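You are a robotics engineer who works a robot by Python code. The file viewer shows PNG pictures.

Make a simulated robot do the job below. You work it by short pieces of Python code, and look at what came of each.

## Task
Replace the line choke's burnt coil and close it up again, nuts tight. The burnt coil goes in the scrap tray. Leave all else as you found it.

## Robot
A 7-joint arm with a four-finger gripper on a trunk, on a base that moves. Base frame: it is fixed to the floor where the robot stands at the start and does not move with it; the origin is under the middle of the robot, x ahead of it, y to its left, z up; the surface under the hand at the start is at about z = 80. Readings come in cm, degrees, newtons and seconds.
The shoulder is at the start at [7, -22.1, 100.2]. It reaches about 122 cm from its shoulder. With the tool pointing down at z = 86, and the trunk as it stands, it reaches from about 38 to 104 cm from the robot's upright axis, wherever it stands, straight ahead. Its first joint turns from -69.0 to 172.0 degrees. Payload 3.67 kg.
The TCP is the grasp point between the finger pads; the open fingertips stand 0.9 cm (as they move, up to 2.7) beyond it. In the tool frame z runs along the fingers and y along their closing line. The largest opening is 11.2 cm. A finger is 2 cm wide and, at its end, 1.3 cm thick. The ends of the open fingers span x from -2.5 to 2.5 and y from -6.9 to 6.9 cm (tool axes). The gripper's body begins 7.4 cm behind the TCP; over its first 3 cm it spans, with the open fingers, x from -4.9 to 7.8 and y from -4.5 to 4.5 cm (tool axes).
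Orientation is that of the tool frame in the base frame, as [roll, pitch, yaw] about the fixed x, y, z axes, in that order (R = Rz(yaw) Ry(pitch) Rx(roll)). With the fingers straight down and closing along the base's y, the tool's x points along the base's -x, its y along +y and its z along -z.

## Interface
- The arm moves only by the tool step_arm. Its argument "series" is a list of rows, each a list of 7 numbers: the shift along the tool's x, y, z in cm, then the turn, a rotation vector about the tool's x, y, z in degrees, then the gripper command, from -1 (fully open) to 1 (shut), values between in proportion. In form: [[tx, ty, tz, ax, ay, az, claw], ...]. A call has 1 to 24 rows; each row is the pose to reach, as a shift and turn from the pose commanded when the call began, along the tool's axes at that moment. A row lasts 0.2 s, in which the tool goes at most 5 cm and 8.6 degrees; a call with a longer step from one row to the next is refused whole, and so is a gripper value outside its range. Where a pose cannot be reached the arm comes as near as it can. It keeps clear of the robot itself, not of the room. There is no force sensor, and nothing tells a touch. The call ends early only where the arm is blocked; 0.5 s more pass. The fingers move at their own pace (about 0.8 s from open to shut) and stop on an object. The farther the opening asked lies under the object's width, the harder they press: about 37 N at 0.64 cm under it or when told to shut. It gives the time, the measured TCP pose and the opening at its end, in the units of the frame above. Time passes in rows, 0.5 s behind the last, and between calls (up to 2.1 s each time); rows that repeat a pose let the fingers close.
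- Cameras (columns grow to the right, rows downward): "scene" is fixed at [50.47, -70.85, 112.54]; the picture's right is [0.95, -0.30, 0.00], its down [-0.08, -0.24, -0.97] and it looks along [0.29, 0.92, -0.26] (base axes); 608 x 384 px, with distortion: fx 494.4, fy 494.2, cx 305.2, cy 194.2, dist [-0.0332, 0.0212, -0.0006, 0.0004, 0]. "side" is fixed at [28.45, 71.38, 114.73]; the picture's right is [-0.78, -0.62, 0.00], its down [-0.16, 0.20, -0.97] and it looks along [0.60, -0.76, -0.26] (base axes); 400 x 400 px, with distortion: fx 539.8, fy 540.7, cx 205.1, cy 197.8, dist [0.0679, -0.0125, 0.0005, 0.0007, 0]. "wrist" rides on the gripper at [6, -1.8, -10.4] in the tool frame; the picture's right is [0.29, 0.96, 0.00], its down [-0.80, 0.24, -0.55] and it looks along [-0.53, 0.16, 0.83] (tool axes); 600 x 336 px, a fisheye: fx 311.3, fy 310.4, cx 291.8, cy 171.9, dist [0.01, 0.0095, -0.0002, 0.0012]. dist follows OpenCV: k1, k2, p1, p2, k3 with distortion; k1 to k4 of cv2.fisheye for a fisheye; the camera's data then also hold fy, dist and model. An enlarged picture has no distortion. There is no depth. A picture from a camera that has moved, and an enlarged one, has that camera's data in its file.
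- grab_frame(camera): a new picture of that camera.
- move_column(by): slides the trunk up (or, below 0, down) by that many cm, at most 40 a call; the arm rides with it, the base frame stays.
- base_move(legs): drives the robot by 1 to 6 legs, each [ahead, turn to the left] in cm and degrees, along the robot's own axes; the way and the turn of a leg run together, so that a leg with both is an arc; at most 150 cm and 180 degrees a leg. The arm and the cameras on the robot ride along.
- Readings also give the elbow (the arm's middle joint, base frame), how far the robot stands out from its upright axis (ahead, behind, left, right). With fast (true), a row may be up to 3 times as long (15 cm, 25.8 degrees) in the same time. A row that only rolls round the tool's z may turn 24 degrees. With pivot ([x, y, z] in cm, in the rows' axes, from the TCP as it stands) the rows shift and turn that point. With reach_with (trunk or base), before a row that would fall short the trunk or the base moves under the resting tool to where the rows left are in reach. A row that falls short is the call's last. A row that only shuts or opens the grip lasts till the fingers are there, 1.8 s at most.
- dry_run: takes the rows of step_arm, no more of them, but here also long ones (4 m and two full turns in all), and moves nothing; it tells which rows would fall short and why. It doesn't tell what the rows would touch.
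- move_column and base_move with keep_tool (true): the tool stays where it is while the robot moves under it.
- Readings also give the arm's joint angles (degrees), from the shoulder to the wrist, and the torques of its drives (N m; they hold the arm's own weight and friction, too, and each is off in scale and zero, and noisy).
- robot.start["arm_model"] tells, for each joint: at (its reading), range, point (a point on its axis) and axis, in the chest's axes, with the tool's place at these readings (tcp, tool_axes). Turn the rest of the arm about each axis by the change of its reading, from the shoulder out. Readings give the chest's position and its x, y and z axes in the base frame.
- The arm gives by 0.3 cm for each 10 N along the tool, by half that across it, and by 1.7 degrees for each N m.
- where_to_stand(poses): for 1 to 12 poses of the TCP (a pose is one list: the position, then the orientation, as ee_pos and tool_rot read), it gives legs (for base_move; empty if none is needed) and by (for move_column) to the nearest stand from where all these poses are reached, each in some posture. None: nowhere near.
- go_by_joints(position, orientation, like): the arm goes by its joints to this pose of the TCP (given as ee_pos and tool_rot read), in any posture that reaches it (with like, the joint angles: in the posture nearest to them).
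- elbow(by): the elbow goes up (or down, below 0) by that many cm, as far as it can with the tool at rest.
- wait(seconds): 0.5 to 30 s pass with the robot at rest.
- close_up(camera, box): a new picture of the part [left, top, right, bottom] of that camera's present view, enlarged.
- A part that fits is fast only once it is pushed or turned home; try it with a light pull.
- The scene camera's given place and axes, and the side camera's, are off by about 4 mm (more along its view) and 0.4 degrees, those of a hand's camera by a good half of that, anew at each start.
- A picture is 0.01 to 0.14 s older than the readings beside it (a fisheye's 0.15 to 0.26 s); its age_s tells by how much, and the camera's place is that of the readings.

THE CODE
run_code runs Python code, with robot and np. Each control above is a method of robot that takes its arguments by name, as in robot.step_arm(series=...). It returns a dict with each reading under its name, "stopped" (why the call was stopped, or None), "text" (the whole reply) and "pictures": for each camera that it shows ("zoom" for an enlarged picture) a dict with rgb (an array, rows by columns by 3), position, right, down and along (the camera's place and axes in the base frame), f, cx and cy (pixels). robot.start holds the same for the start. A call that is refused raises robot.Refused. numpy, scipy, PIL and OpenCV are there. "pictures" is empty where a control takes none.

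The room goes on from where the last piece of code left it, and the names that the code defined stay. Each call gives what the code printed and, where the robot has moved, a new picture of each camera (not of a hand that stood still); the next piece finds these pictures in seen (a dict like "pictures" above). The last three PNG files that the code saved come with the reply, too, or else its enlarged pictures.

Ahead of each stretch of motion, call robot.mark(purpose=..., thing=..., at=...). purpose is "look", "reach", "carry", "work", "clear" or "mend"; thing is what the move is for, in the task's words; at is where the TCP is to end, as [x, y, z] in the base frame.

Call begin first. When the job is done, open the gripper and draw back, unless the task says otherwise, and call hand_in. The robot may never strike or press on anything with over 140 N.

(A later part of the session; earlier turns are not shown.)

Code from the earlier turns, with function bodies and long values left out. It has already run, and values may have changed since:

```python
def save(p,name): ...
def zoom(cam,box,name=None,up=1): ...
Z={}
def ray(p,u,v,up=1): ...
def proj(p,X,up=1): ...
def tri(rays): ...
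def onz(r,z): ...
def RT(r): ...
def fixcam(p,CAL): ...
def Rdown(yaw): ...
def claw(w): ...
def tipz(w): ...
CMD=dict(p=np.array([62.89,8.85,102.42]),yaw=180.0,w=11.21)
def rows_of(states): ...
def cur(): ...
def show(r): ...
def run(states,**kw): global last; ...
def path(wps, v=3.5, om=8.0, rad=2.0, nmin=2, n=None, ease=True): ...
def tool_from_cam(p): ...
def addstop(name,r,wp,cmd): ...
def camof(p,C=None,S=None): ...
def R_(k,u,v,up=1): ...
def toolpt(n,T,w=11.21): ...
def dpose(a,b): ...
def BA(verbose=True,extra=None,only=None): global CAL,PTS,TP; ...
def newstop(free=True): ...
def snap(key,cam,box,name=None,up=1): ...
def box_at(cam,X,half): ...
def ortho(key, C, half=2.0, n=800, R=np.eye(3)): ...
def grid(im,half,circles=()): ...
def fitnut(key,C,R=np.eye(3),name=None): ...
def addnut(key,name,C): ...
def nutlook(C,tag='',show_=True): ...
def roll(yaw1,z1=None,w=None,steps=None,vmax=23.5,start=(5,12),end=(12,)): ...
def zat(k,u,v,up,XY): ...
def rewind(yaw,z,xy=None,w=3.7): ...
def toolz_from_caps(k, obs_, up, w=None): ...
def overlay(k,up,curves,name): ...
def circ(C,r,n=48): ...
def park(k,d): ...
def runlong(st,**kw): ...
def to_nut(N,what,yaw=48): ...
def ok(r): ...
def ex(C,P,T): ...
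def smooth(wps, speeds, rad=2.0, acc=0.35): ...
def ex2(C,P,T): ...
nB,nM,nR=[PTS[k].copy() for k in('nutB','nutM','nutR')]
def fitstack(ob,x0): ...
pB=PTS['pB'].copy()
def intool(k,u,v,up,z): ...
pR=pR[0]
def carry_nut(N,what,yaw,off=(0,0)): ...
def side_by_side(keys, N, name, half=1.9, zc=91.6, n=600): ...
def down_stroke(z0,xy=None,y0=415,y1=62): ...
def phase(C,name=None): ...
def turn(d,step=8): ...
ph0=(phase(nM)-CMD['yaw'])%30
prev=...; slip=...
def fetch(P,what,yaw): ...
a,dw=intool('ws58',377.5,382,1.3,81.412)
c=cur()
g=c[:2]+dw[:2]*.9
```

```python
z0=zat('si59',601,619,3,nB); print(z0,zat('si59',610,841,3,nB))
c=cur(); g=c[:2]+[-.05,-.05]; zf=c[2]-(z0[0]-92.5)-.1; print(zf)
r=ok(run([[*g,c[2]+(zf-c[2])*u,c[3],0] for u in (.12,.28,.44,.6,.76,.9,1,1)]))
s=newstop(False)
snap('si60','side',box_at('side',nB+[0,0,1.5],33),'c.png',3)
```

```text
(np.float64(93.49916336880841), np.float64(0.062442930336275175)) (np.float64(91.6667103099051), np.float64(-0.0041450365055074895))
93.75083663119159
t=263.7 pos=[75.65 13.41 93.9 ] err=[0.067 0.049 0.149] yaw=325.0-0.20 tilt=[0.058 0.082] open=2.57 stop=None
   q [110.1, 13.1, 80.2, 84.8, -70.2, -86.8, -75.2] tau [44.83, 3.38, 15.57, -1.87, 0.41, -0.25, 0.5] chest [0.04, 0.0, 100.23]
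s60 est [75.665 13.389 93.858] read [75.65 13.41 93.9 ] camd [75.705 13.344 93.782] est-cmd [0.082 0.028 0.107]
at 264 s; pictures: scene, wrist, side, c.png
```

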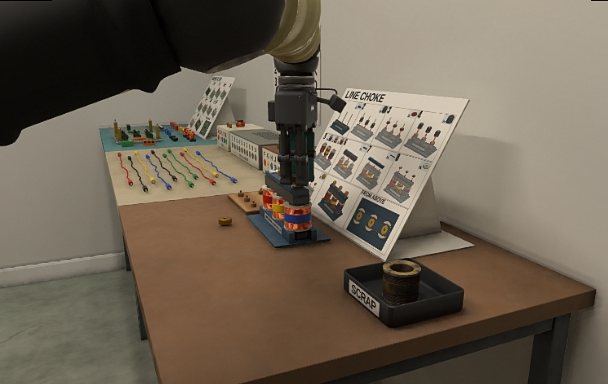

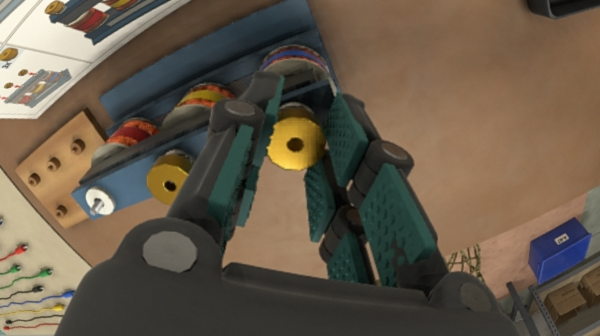

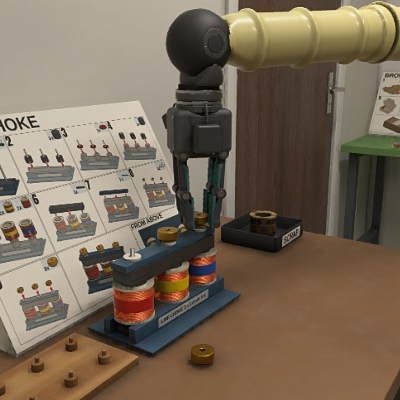

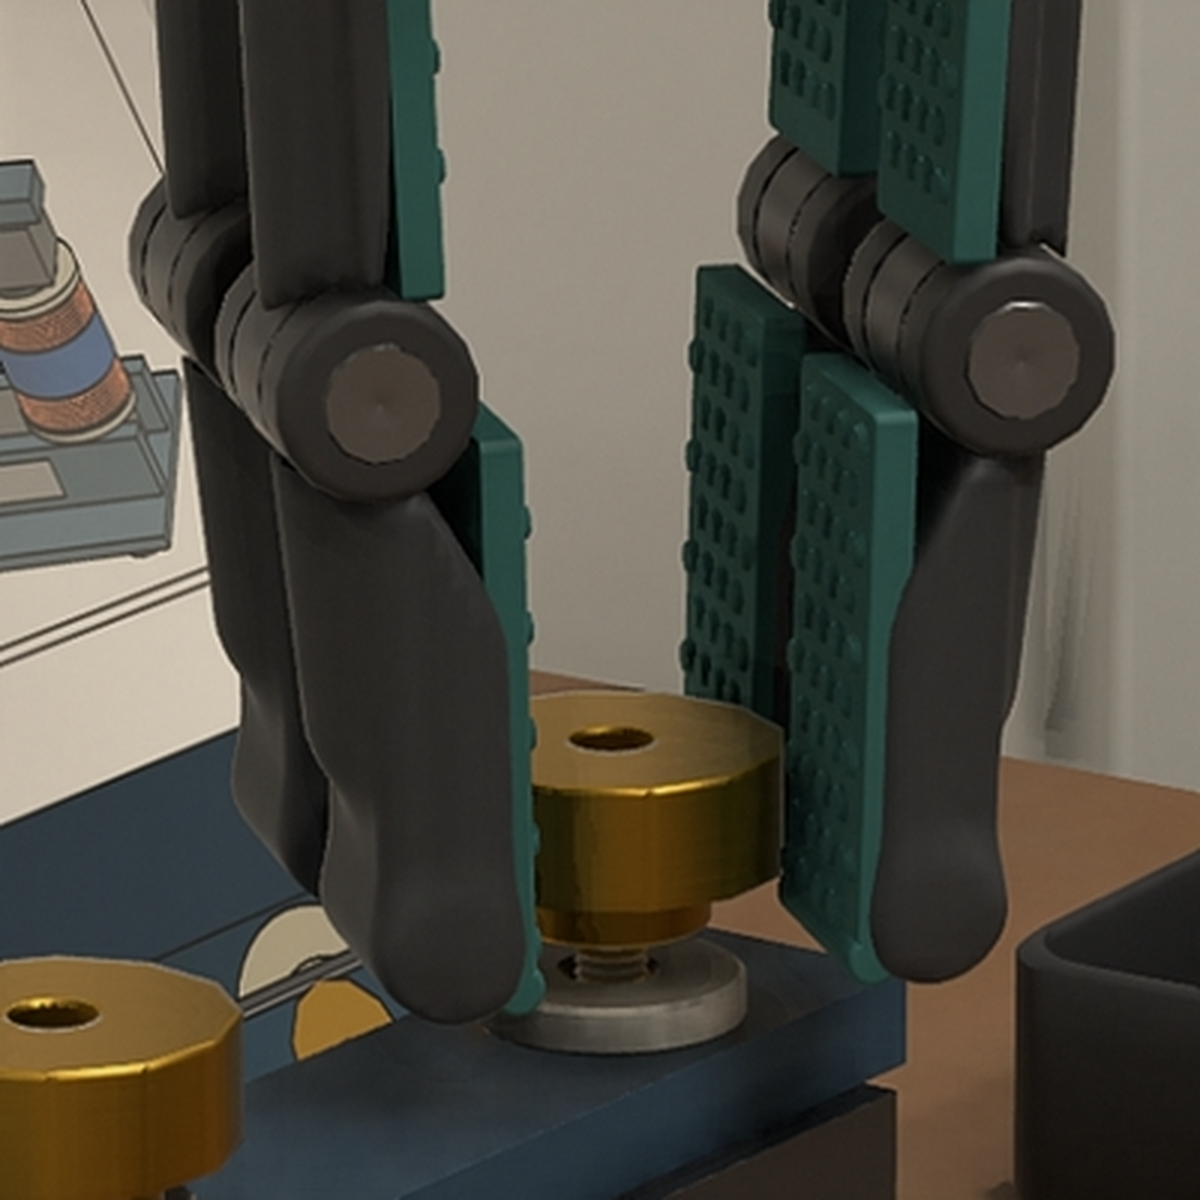

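```python
import inspect
print(cur(), CMD)
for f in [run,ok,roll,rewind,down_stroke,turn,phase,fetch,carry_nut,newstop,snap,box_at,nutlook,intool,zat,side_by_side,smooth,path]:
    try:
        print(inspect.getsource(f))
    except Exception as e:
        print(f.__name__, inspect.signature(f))
print({k:v for k,v in last.items() if k not in ('pictures','text')})
print(list(Z.keys())[-20:])
```

```text
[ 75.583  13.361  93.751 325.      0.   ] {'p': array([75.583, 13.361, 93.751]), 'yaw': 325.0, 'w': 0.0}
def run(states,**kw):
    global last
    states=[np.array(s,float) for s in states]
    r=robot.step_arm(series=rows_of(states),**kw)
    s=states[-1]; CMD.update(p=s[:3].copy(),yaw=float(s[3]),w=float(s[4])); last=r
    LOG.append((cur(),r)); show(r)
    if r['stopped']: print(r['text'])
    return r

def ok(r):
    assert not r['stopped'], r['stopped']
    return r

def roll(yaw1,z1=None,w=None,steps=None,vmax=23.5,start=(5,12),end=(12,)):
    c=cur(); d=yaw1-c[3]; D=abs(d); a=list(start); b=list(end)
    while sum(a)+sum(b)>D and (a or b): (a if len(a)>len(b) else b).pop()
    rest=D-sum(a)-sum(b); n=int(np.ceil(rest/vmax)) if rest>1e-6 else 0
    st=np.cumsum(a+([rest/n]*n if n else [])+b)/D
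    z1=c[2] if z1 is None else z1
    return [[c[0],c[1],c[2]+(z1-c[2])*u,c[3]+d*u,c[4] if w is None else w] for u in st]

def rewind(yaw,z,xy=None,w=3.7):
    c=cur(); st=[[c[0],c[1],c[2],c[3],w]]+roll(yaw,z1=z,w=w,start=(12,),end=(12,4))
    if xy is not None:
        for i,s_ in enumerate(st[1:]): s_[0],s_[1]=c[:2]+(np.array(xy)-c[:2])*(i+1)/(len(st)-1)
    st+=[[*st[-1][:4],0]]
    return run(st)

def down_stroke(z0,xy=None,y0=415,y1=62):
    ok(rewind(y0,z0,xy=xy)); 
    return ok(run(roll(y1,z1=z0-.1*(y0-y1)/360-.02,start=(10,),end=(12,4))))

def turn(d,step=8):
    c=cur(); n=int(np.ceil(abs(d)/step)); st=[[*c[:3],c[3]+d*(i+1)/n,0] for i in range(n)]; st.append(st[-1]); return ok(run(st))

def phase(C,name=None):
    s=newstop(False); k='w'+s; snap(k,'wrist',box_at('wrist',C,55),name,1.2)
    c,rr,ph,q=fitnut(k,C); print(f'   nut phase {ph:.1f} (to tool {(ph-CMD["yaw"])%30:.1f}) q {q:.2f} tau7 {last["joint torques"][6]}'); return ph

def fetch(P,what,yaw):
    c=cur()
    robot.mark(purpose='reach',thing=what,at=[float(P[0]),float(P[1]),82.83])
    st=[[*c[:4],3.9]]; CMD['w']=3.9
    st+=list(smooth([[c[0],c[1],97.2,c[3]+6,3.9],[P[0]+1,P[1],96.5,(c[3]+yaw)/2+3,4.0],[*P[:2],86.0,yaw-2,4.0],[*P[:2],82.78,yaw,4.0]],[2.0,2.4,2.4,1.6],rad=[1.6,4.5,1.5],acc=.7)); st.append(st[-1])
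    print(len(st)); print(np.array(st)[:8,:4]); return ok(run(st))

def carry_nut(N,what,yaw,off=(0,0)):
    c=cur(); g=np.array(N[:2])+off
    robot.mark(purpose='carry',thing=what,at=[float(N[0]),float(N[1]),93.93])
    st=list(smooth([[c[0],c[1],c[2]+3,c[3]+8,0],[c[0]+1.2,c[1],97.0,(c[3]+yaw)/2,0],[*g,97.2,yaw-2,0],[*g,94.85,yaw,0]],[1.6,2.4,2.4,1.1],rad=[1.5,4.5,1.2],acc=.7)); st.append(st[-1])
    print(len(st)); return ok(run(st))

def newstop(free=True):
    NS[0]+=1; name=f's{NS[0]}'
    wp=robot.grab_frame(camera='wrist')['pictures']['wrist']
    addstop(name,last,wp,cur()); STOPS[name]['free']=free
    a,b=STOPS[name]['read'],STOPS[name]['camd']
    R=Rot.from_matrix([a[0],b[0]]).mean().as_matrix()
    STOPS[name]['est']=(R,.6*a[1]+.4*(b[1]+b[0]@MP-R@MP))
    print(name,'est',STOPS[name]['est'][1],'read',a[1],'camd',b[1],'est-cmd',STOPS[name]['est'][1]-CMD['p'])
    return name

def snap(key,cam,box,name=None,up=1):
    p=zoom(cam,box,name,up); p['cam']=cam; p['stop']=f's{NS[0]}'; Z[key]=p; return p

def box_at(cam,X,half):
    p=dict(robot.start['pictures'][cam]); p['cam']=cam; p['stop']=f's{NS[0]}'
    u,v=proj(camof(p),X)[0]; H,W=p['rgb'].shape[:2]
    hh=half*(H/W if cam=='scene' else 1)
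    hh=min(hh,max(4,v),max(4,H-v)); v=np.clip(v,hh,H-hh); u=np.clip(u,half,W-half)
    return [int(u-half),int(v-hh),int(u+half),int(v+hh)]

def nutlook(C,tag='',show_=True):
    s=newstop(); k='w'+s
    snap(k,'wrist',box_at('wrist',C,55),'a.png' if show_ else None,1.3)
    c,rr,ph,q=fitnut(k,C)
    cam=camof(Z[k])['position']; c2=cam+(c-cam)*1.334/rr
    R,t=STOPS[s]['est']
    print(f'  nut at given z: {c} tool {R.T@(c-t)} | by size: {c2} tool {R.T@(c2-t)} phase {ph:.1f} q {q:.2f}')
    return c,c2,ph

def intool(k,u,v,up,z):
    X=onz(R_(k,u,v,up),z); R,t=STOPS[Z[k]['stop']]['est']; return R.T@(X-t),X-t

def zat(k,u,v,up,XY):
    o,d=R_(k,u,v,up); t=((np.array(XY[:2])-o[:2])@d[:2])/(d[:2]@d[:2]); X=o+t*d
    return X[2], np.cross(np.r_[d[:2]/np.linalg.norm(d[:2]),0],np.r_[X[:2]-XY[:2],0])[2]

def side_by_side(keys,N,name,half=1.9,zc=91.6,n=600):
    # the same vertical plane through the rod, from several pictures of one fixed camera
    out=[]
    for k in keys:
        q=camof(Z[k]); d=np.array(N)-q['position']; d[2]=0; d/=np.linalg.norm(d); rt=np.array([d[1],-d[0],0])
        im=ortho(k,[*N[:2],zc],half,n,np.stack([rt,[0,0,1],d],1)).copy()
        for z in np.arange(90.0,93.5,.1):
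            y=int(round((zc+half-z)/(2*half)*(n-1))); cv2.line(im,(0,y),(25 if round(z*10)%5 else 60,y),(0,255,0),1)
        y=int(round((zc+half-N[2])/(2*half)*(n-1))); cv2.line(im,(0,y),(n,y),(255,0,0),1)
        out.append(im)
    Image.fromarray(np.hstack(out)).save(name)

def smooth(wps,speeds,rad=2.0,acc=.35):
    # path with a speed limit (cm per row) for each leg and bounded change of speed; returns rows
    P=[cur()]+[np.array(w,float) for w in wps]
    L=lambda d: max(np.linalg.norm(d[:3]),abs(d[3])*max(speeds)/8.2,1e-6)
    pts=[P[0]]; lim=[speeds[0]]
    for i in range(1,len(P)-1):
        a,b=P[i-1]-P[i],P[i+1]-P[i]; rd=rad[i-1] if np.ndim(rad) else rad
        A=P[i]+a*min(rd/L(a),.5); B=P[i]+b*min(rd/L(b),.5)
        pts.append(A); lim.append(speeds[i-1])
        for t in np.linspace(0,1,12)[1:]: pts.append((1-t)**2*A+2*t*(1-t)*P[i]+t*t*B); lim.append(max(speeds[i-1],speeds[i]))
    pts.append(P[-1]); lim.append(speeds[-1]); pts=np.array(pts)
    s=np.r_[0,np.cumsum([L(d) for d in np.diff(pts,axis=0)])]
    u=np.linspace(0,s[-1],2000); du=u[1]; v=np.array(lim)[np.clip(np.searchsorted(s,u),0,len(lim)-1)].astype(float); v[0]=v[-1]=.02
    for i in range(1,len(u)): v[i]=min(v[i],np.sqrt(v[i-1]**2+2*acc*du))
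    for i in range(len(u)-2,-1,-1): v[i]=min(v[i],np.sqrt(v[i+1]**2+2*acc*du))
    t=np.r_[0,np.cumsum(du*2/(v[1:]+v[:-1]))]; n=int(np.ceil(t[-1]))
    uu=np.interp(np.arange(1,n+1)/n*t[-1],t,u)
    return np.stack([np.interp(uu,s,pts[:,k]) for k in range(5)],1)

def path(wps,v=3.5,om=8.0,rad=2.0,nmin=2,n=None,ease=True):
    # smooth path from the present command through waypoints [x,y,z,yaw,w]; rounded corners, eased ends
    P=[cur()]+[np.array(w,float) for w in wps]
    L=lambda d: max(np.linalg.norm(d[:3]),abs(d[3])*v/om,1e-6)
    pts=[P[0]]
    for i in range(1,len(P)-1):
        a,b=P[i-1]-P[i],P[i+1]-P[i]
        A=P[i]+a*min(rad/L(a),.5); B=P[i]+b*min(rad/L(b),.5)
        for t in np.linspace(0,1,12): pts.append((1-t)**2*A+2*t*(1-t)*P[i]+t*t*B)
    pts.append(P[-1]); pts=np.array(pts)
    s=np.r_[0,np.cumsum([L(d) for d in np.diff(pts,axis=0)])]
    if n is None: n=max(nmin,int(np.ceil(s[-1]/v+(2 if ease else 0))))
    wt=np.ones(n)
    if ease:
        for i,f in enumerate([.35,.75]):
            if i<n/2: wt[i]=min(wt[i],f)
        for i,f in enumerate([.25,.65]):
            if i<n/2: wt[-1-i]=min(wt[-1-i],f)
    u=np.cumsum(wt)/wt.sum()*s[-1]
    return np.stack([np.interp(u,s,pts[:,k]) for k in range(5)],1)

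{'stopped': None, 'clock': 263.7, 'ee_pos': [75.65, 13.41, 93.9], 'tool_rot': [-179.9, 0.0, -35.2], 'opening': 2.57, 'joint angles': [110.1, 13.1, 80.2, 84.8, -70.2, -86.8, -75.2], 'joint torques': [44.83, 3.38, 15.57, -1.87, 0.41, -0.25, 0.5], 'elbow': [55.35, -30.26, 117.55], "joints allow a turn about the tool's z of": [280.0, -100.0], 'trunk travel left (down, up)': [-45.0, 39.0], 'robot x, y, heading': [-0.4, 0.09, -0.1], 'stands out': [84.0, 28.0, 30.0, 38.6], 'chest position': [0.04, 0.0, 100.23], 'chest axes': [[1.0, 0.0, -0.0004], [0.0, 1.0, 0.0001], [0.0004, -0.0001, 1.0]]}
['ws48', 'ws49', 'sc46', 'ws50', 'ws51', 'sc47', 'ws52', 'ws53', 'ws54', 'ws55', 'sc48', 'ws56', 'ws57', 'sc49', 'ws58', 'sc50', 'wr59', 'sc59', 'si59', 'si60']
at 264 s; pictures: none, as the robot has not moved
```

```python
snap('scB0','scene',box_at('scene',nB,16))
robot.mark(purpose='work',thing="nut on the blue coil's rod",at=[75.65,13.40,93.8])
ok(run(roll(52,z1=93.64,start=(5,12),end=(12,4))))
s=newstop(False)
snap('scB1','scene',box_at('scene',nB,16))
snap('siB1','side',box_at('side',nB,22),'b.png',1.5)
side_by_side(['scB0','scB1','sc2'],nB,'a.png')
print(last['joint torques'],last['opening'])
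```

```text
t=267.1 pos=[75.58 13.36 93.82] err=[-0.003 -0.001  0.18 ] yaw=52.0-0.30 tilt=[-0.111  0.343] open=2.5 stop=None
   q [140.7, -7.8, 32.5, 84.8, -16.8, -58.5, 167.5] tau [36.5, 13.28, 0.38, -10.55, -0.98, -0.36, 0.53] chest [-0.01, 0.06, 100.07]
s61 est [75.584 13.371 93.816] read [75.58 13.36 93.82] camd [75.608 13.396 93.802] est-cmd [0.002 0.01  0.176]
[36.5, 13.28, 0.38, -10.55, -0.98, -0.36, 0.53] 2.5
at 267 s; pictures: scene, wrist, side, b.png, a.png
```

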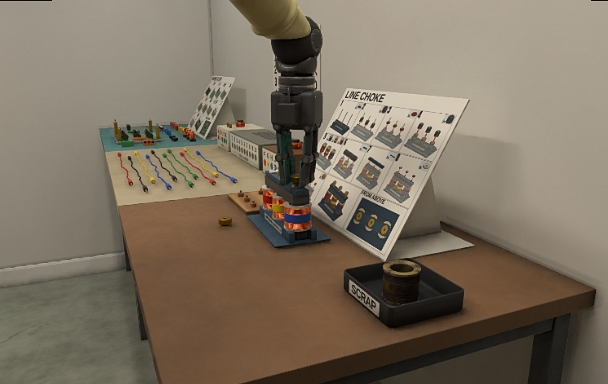

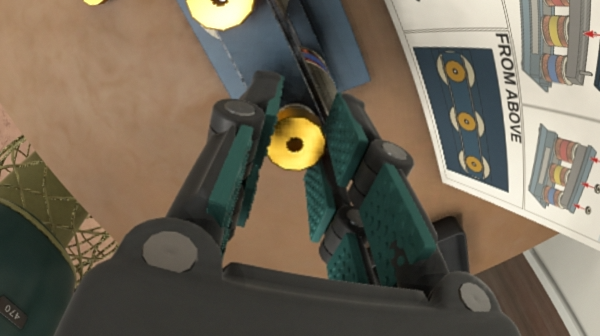

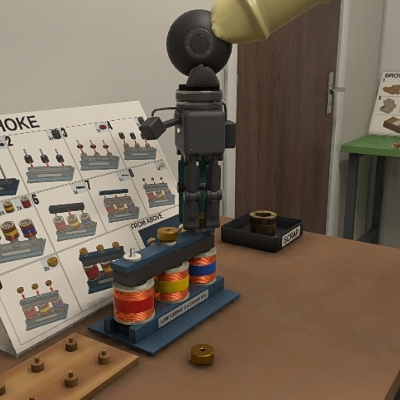

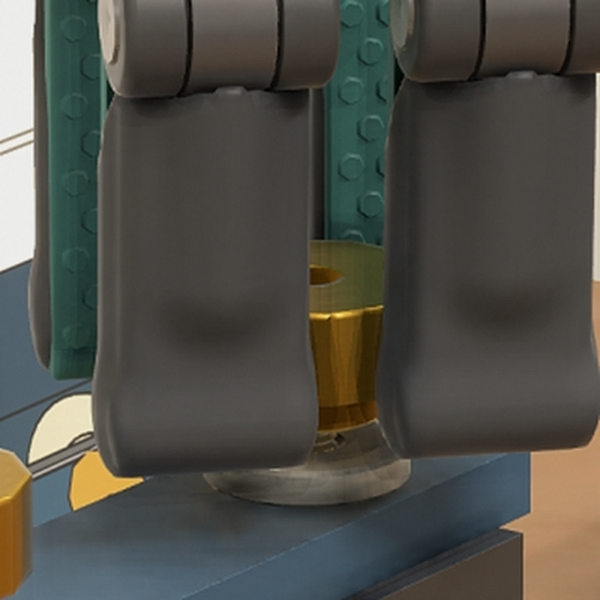

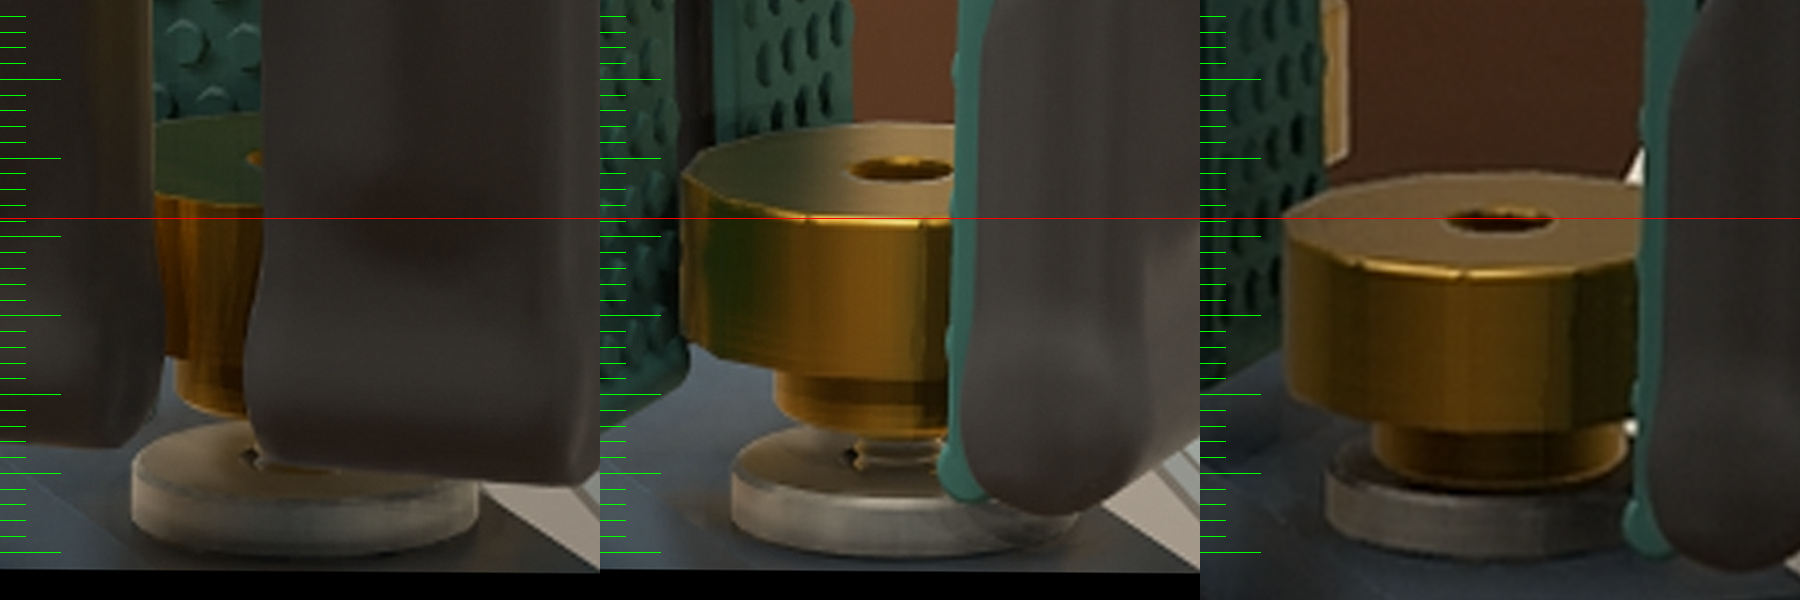

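```python
for z0 in (93.82,93.72,93.62):
    down_stroke(z0,xy=[75.645,13.41],y0=410,y1=52)
s=newstop(False)
snap('scB2','scene',box_at('scene',nB,16))
side_by_side(['scB1','scB2','sc2'],nB,'a.png')
print(last['joint torques'],last['opening'])
```

```text
t=272.0 pos=[75.57 13.35 93.84] err=[-0.075 -0.06   0.02 ] yaw=410.0+0.20 tilt=[-0.154  0.128] open=2.5 stop=None
   q [107.6, 13.4, 83.6, 84.6, -72.6, -89.4, -160.0] tau [45.78, 1.66, 17.71, -2.2, 0.05, 0.43, 0.58] chest [0.02, -0.02, 100.25]
t=276.0 pos=[75.7  13.25 93.73] err=[ 0.055 -0.16   0.029] yaw=52.0-0.10 tilt=[-0.157  0.123] open=2.5 stop=None
   q [141.4, -9.2, 30.8, 84.6, -14.2, -58.4, 165.6] tau [40.18, 13.71, 1.9, -13.87, -0.16, 1.28, 0.46] chest [0.03, -0.1, 100.17]
t=280.9 pos=[75.79 13.5  93.8 ] err=[0.145 0.09  0.08 ] yaw=410.0-0.00 tilt=[0.282 0.025] open=2.56 stop=None
   q [107.4, 13.3, 83.8, 84.7, -73.2, -89.5, -159.6] tau [45.77, 2.16, 17.15, -3.16, -0.34, 0.17, 0.63] chest [0.05, -0.1, 100.16]
t=284.9 pos=[75.64 13.36 93.54] err=[-0.005 -0.05  -0.061] yaw=52.0-0.10 tilt=[0.185 0.236] open=2.56 stop=None
   q [140.9, -8.5, 31.8, 84.7, -15.9, -58.3, 166.8] tau [38.9, 14.21, 2.71, -13.0, -0.34, 0.21, 0.38] chest [0.04, -0.09, 100.17]
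t=290.1 pos=[75.66 13.4  93.72] err=[ 0.015 -0.01   0.1  ] yaw=410.0+0.20 tilt=[-0.282 -0.026] open=2.52 stop=None
   q [107.0, 13.4, 84.2, 84.5, -73.2, -89.9, -159.8] tau [46.14, 2.61, 17.4, -1.89, -0.12, 0.25, 0.62] chest [0.04, -0.1, 100.2]
t=294.0 pos=[75.68 13.38 93.58] err=[ 0.035 -0.03   0.079] yaw=52.0-0.30 tilt=[-0.219  0.045] open=2.52 stop=None
   q [141.3, -9.5, 30.5, 84.6, -13.8, -58.1, 165.4] tau [36.4, 11.83, 3.92, -12.09, -0.24, 1.06, 0.5] chest [0.02, 0.06, 100.32]
s62 est [75.685 13.416 93.566] read [75.68 13.38 93.58] camd [75.702 13.484 93.534] est-cmd [0.04  0.006 0.065]
[36.4, 11.83, 3.92, -12.09, -0.24, 1.06, 0.5] 2.52
at 294 s; pictures: scene, wrist, side, a.png
```

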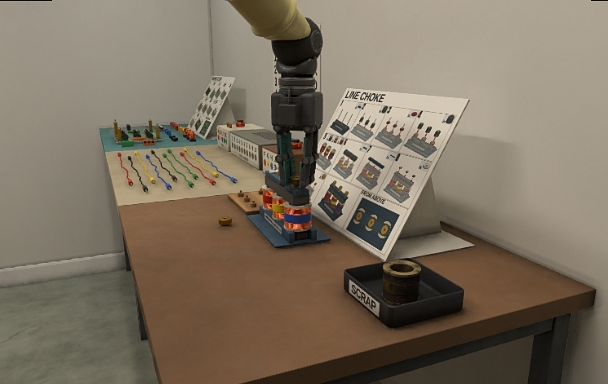

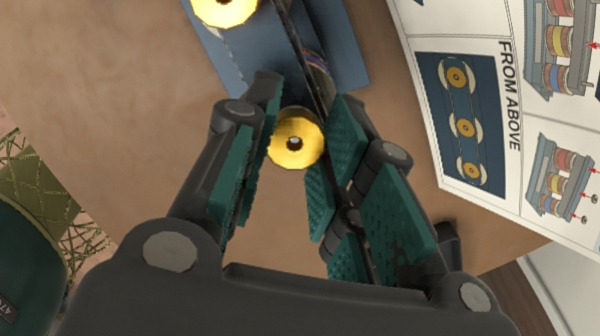

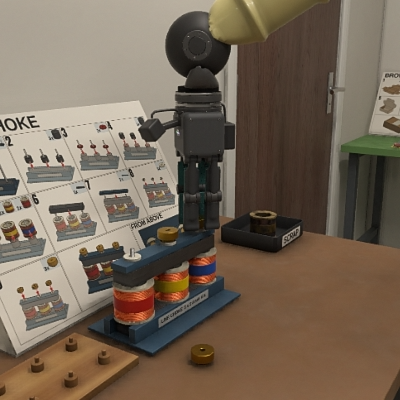

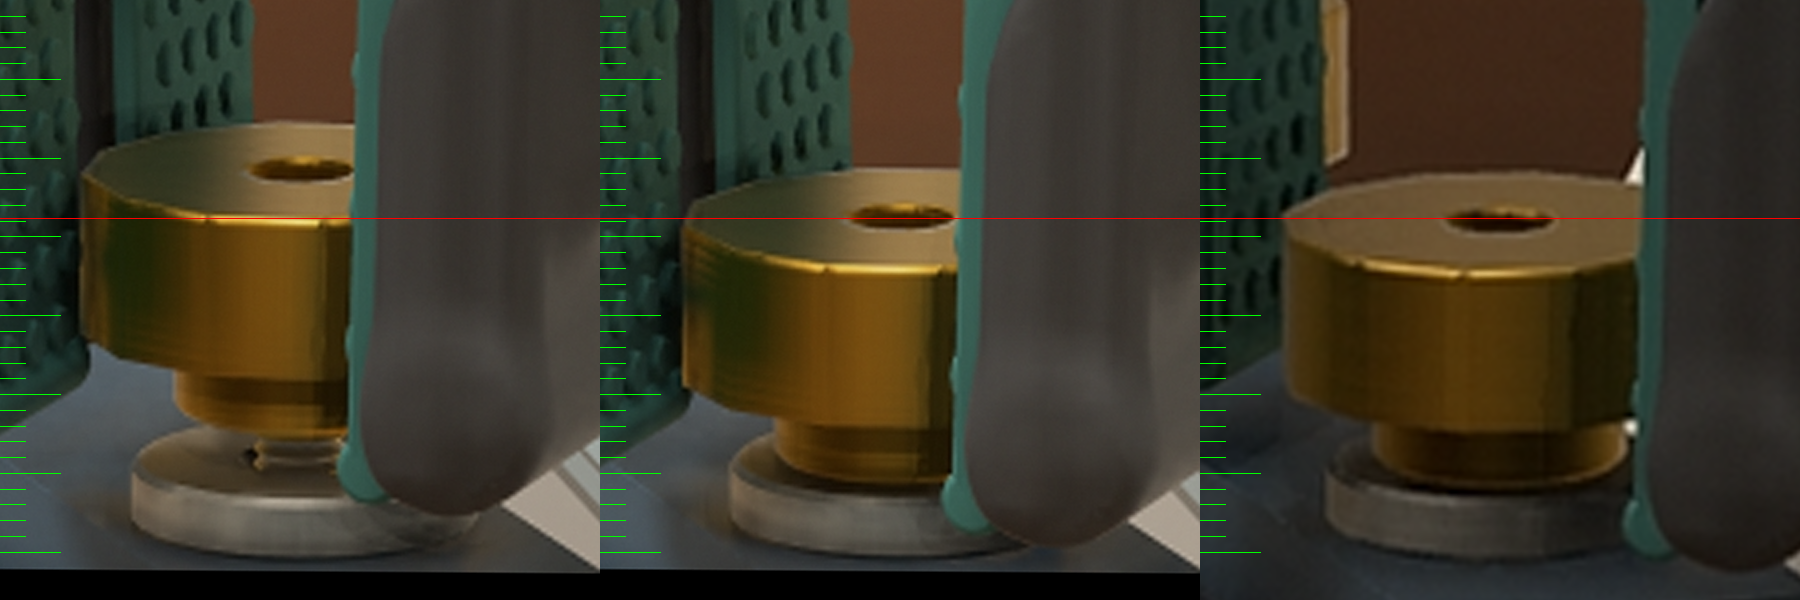

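```python
ok(rewind(250,93.52,xy=[75.645,13.41]))
c=cur(); ys=250-np.cumsum([10,20,20,16,12,10,8,8,7,7,6,6,5])
st=[[c[0],c[1],93.52-.03*(250-y)/135,y,0] for y in ys]; st.append(st[-1])
print(ys)
ok(run(st))
phase(nB,'b.png')
snap('scB3','scene',box_at('scene',nB,16))
side_by_side(['scB2','scB3','sc2'],nB,'a.png')
```

```text
t=297.8 pos=[75.65 13.35 93.45] err=[ 0.005 -0.06  -0.07 ] yaw=250.0+0.20 tilt=[0.128 0.06 ] open=2.52 stop=None
   q [120.2, 9.9, 65.7, 84.7, -57.9, -76.6, -5.7] tau [43.8, 2.9, 16.07, -7.03, -0.33, 0.87, 0.5] chest [0.02, -0.07, 100.12]
[240 220 200 184 172 162 154 146 139 132 126 120 115]
t=300.8 pos=[75.65 13.34 93.42] err=[ 0.005 -0.07  -0.07 ] yaw=115.0+0.80 tilt=[-0.18  -0.087] open=2.52 stop=None
   q [134.5, -0.5, 43.4, 84.6, -33.0, -63.2, 114.6] tau [42.72, 9.12, 8.57, -13.7, 0.08, 1.16, 1.02] chest [0.02, -0.07, 100.17]
s63 est [75.645 13.383 93.447] read [75.65 13.34 93.42] camd [75.634 13.439 93.489] est-cmd [-0.    -0.027 -0.043]
   nut phase 11.8 (to tool 16.8) q 0.29 tau7 1.02
at 301 s; pictures: scene, wrist, side, b.png, a.png
```

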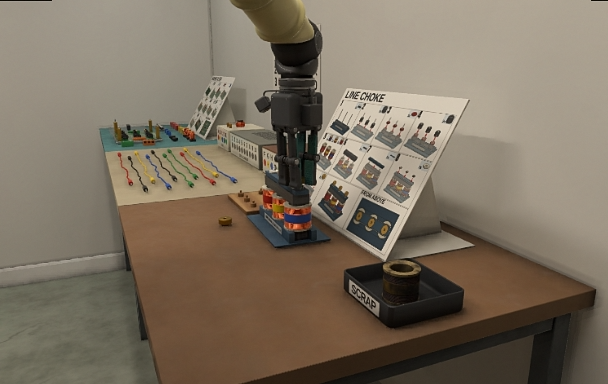

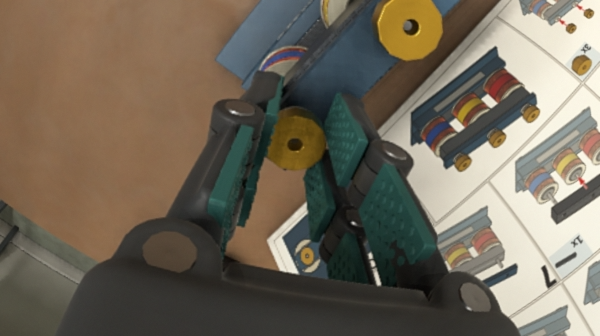

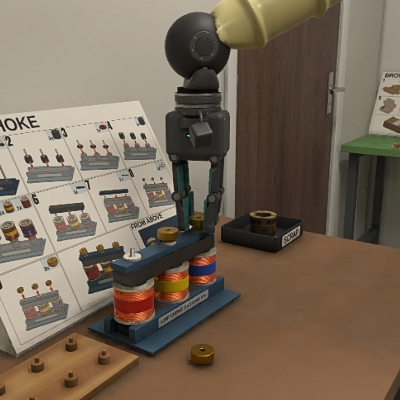

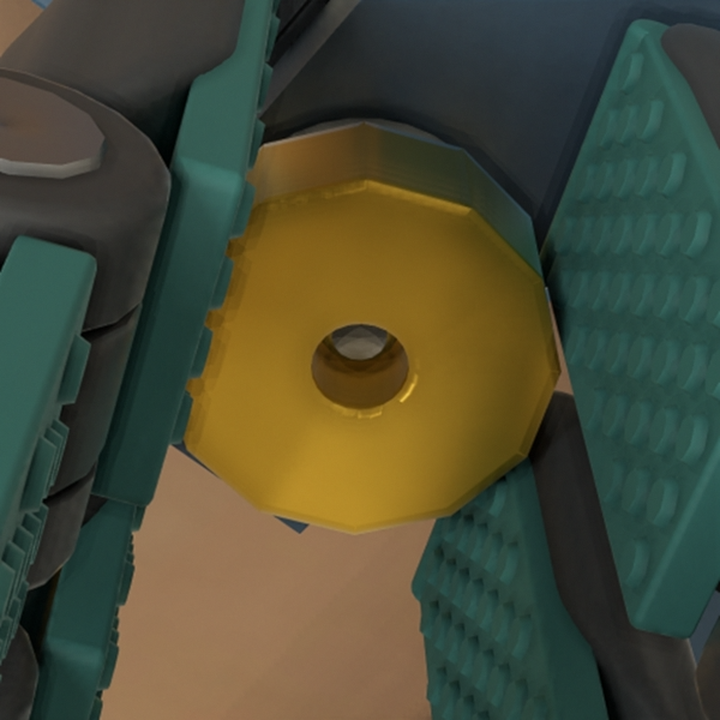

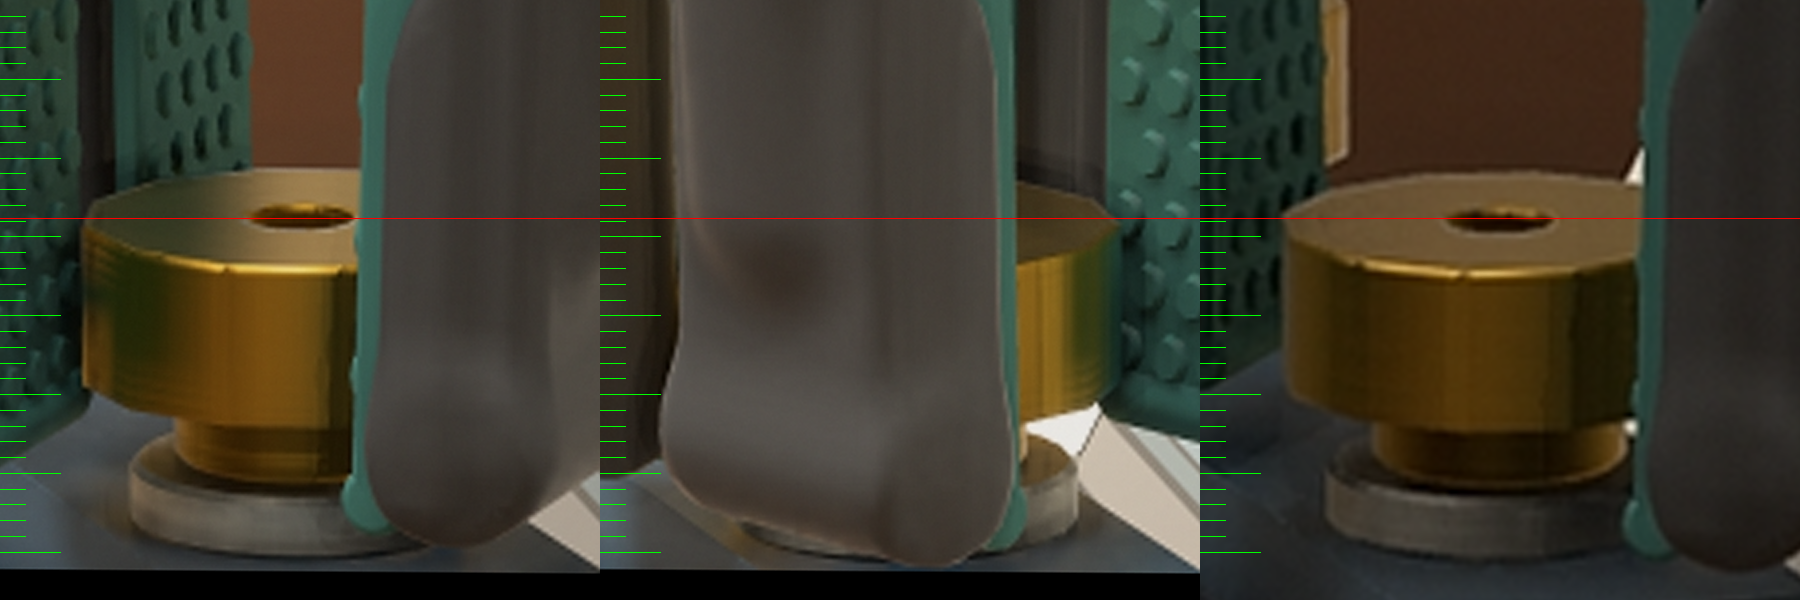

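```python
turn(-18,6)
phase(nB,'b.png')
snap('scB4','scene',box_at('scene',nB,16))
side_by_side(['scB3','scB4','sc2'],nB,'a.png')
```

```text
t=301.9 pos=[75.64 13.35 93.42] err=[-0.005 -0.06  -0.07 ] yaw=97.0+1.20 tilt=[-0.056 -0.311] open=2.52 stop=None
   q [136.5, -2.7, 40.1, 84.6, -28.6, -61.6, 129.3] tau [39.33, 10.95, 7.69, -13.11, 0.23, 1.21, 1.24] chest [0.01, -0.07, 100.15]
s64 est [75.599 13.343 93.451] read [75.64 13.35 93.42] camd [75.537 13.331 93.499] est-cmd [-0.046 -0.067 -0.039]
   nut phase 26.5 (to tool 19.5) q 0.37 tau7 1.24
at 302 s; pictures: scene, wrist, side, b.png, a.png
```

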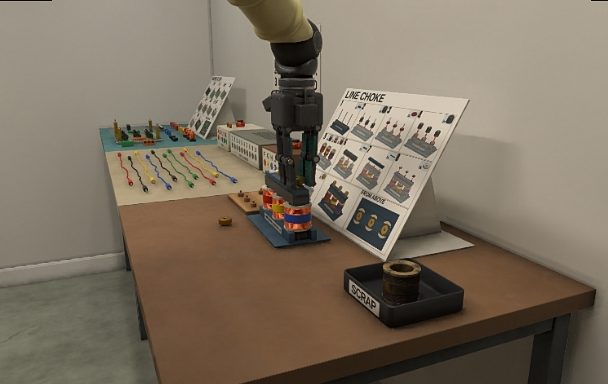

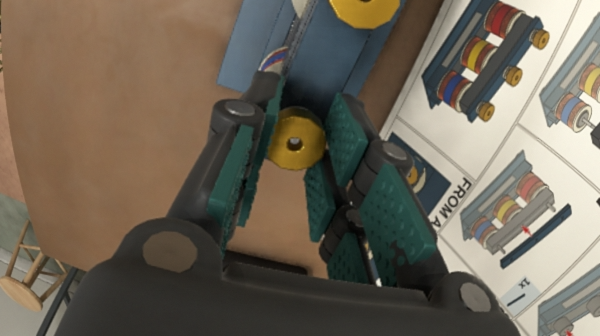

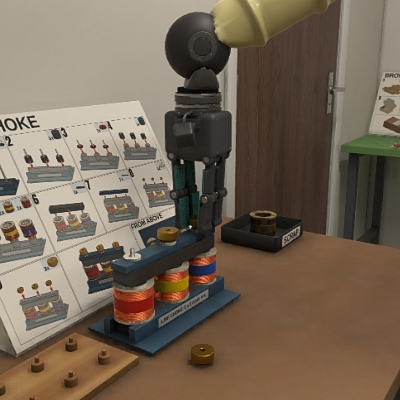

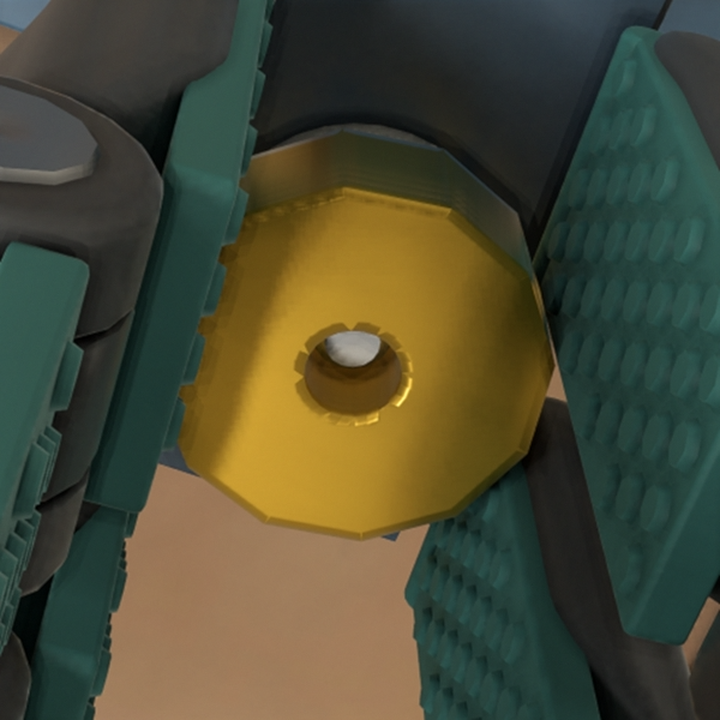

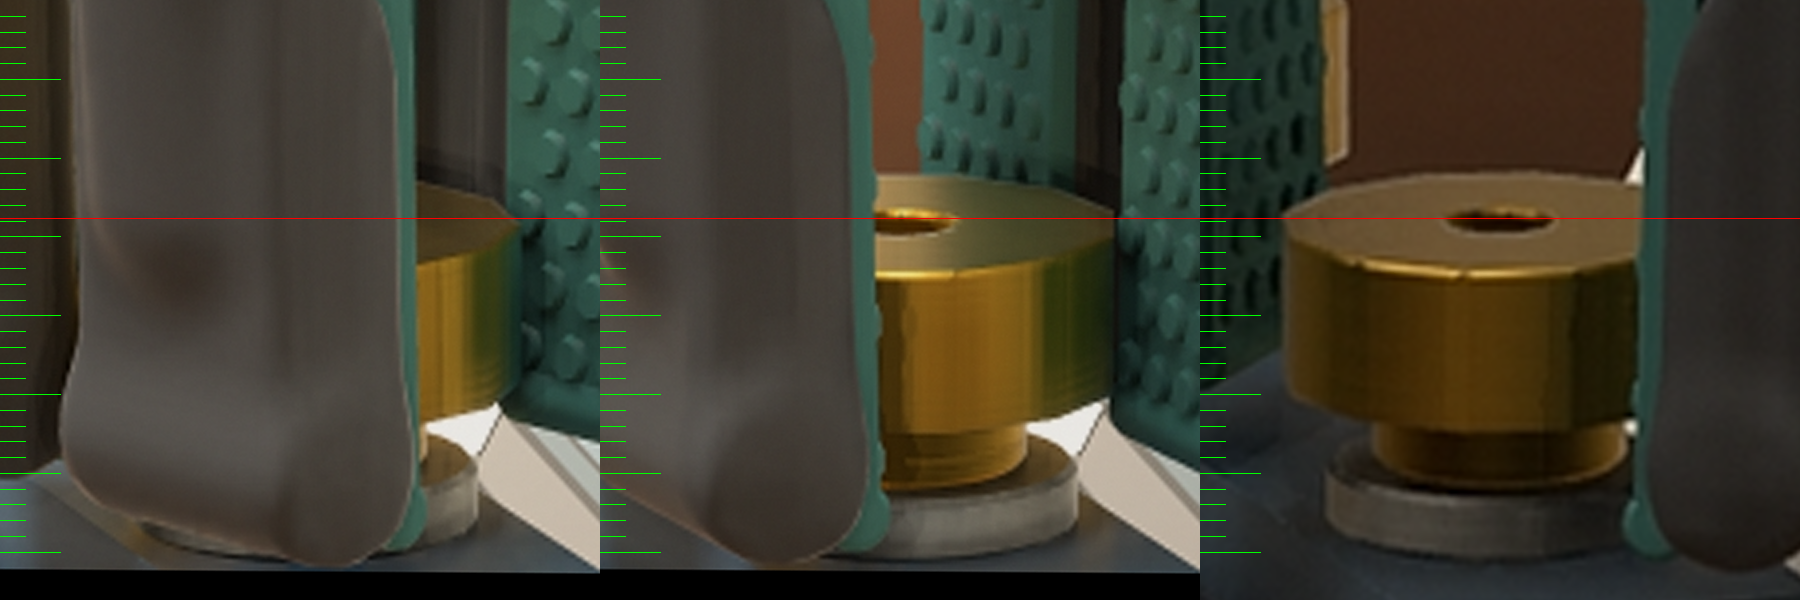

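```python
fetch(pR,"nut for the red coil's rod",218)
c,c2,ph=nutlook(pR)
```

```text
22
[[ 75.645  13.41   93.49   97.   ]
 [ 75.645  13.41   93.851  97.584]
 [ 75.645  13.41   94.895  99.272]
 [ 75.499  13.596  96.579 102.806]
 [ 74.242  15.19   97.107 110.616]
 [ 72.777  17.05   97.01  118.573]
 [ 71.312  18.91   96.914 126.531]
 [ 69.846  20.77   96.817 134.488]]
t=306.8 pos=[64.22 26.94 82.77] err=[ 0.164  0.09  -0.01 ] yaw=218.0-0.10 tilt=[-0.096 -0.202] open=3.88 stop=None
   q [119.9, -3.8, 61.8, 90.7, -56.7, -63.8, 40.9] tau [40.9, 11.11, 12.91, -6.37, -0.13, 0.34, 0.52] chest [-0.06, -0.1, 100.34]
s65 est [64.108 26.927 82.738] read [64.22 26.94 82.77] camd [63.939 26.897 82.685] est-cmd [ 0.052  0.078 -0.042]
  nut at given z: [63.686 26.454 81.415] tool [ 0.618 -0.111  1.326] | by size: [63.799 26.626 81.001] tool [ 0.421 -0.043  1.739] phase 16.2 q 0.45
at 307 s; pictures: scene, wrist, side, a.png
```

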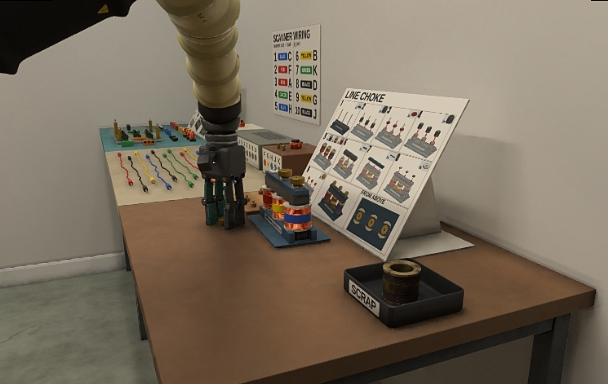

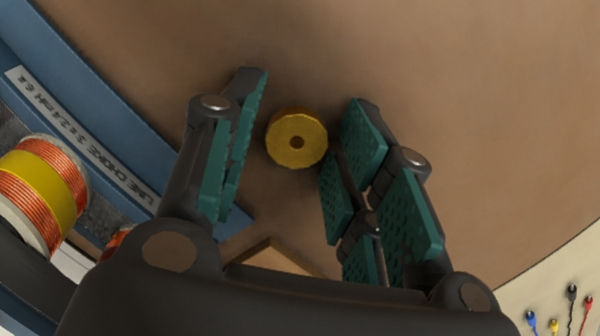

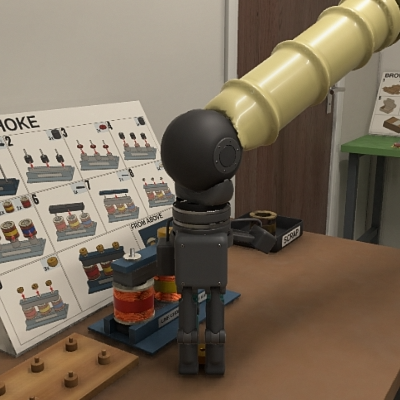

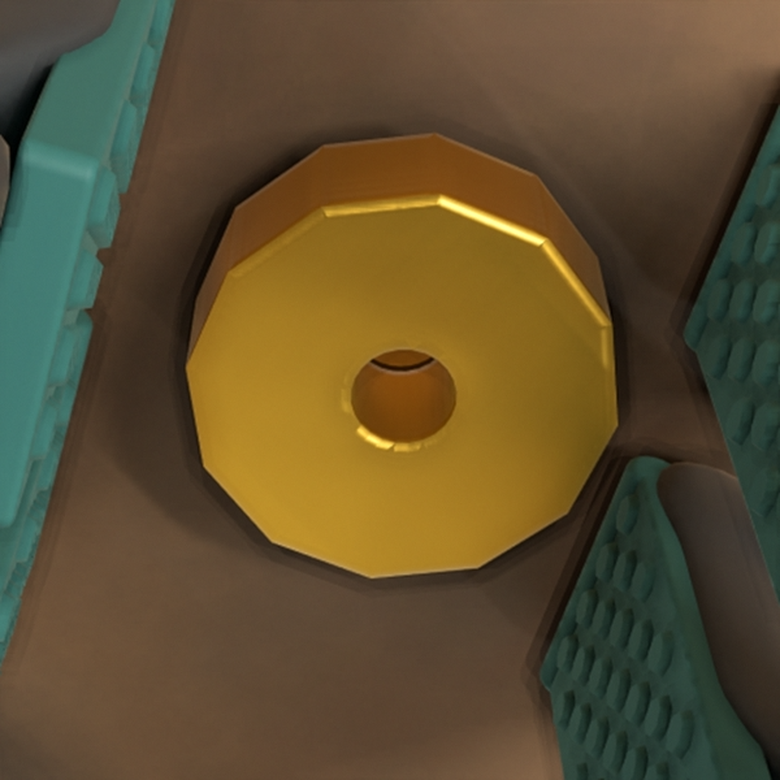

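```python
t_,dw=intool('ws65',404,396,1.3,81.41); print(t_,dw, cur())
```

```text
[0.161 0.051 1.329] [-0.16  -0.065 -1.328] [ 64.056  26.85   82.78  218.      4.   ]
at 307 s; pictures: none, as the robot has not moved
```

```python
c=cur(); g=c[:2]+.9*dw[:2]
ok(run([[*g,c[2],c[3],3.4],[*g,c[2],c[3],0]]))
assert 2.3<last['opening']<2.8
carry_nut(nR,"nut for the red coil's rod",325,off=(-.04,0))
s=newstop()
snap('wrR0','wrist',box_at('wrist',[*nR[:2],93.4],55),'c.png',1.3)
snap('scR0','scene',box_at('scene',[*nR[:2],92.2],16),'a.png',2)
snap('siR0','side',box_at('side',[*nR[:2],92.2],28),'b.png',2.5)
```

```text
t=307.5 pos=[63.97 26.82 82.83] err=[0.058 0.029 0.05 ] yaw=218.0-0.10 tilt=[-0.096 -0.202] open=2.58 stop=None
   q [120.1, -3.7, 61.8, 91.1, -56.6, -63.7, 41.1] tau [40.86, 9.35, 12.68, -6.2, -0.25, 0.36, 0.51] chest [-0.05, -0.12, 100.33]
19
t=311.4 pos=[74.78 27.47 94.89] err=[0.006 0.104 0.04 ] yaw=325.0-0.10 tilt=[-0.254 -0.188] open=2.58 stop=None
   q [111.2, -2.1, 79.3, 71.0, -66.0, -86.8, -74.4] tau [46.87, 6.93, 15.43, -3.35, -0.32, 0.29, 0.57] chest [-0.02, -0.11, 100.29]
s66 est [74.779 27.397 94.908] read [74.78 27.47 94.89] camd [74.776 27.311 94.941] est-cmd [0.005 0.031 0.058]
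at 311 s; pictures: scene, wrist, side, c.png, a.png, b.png
```

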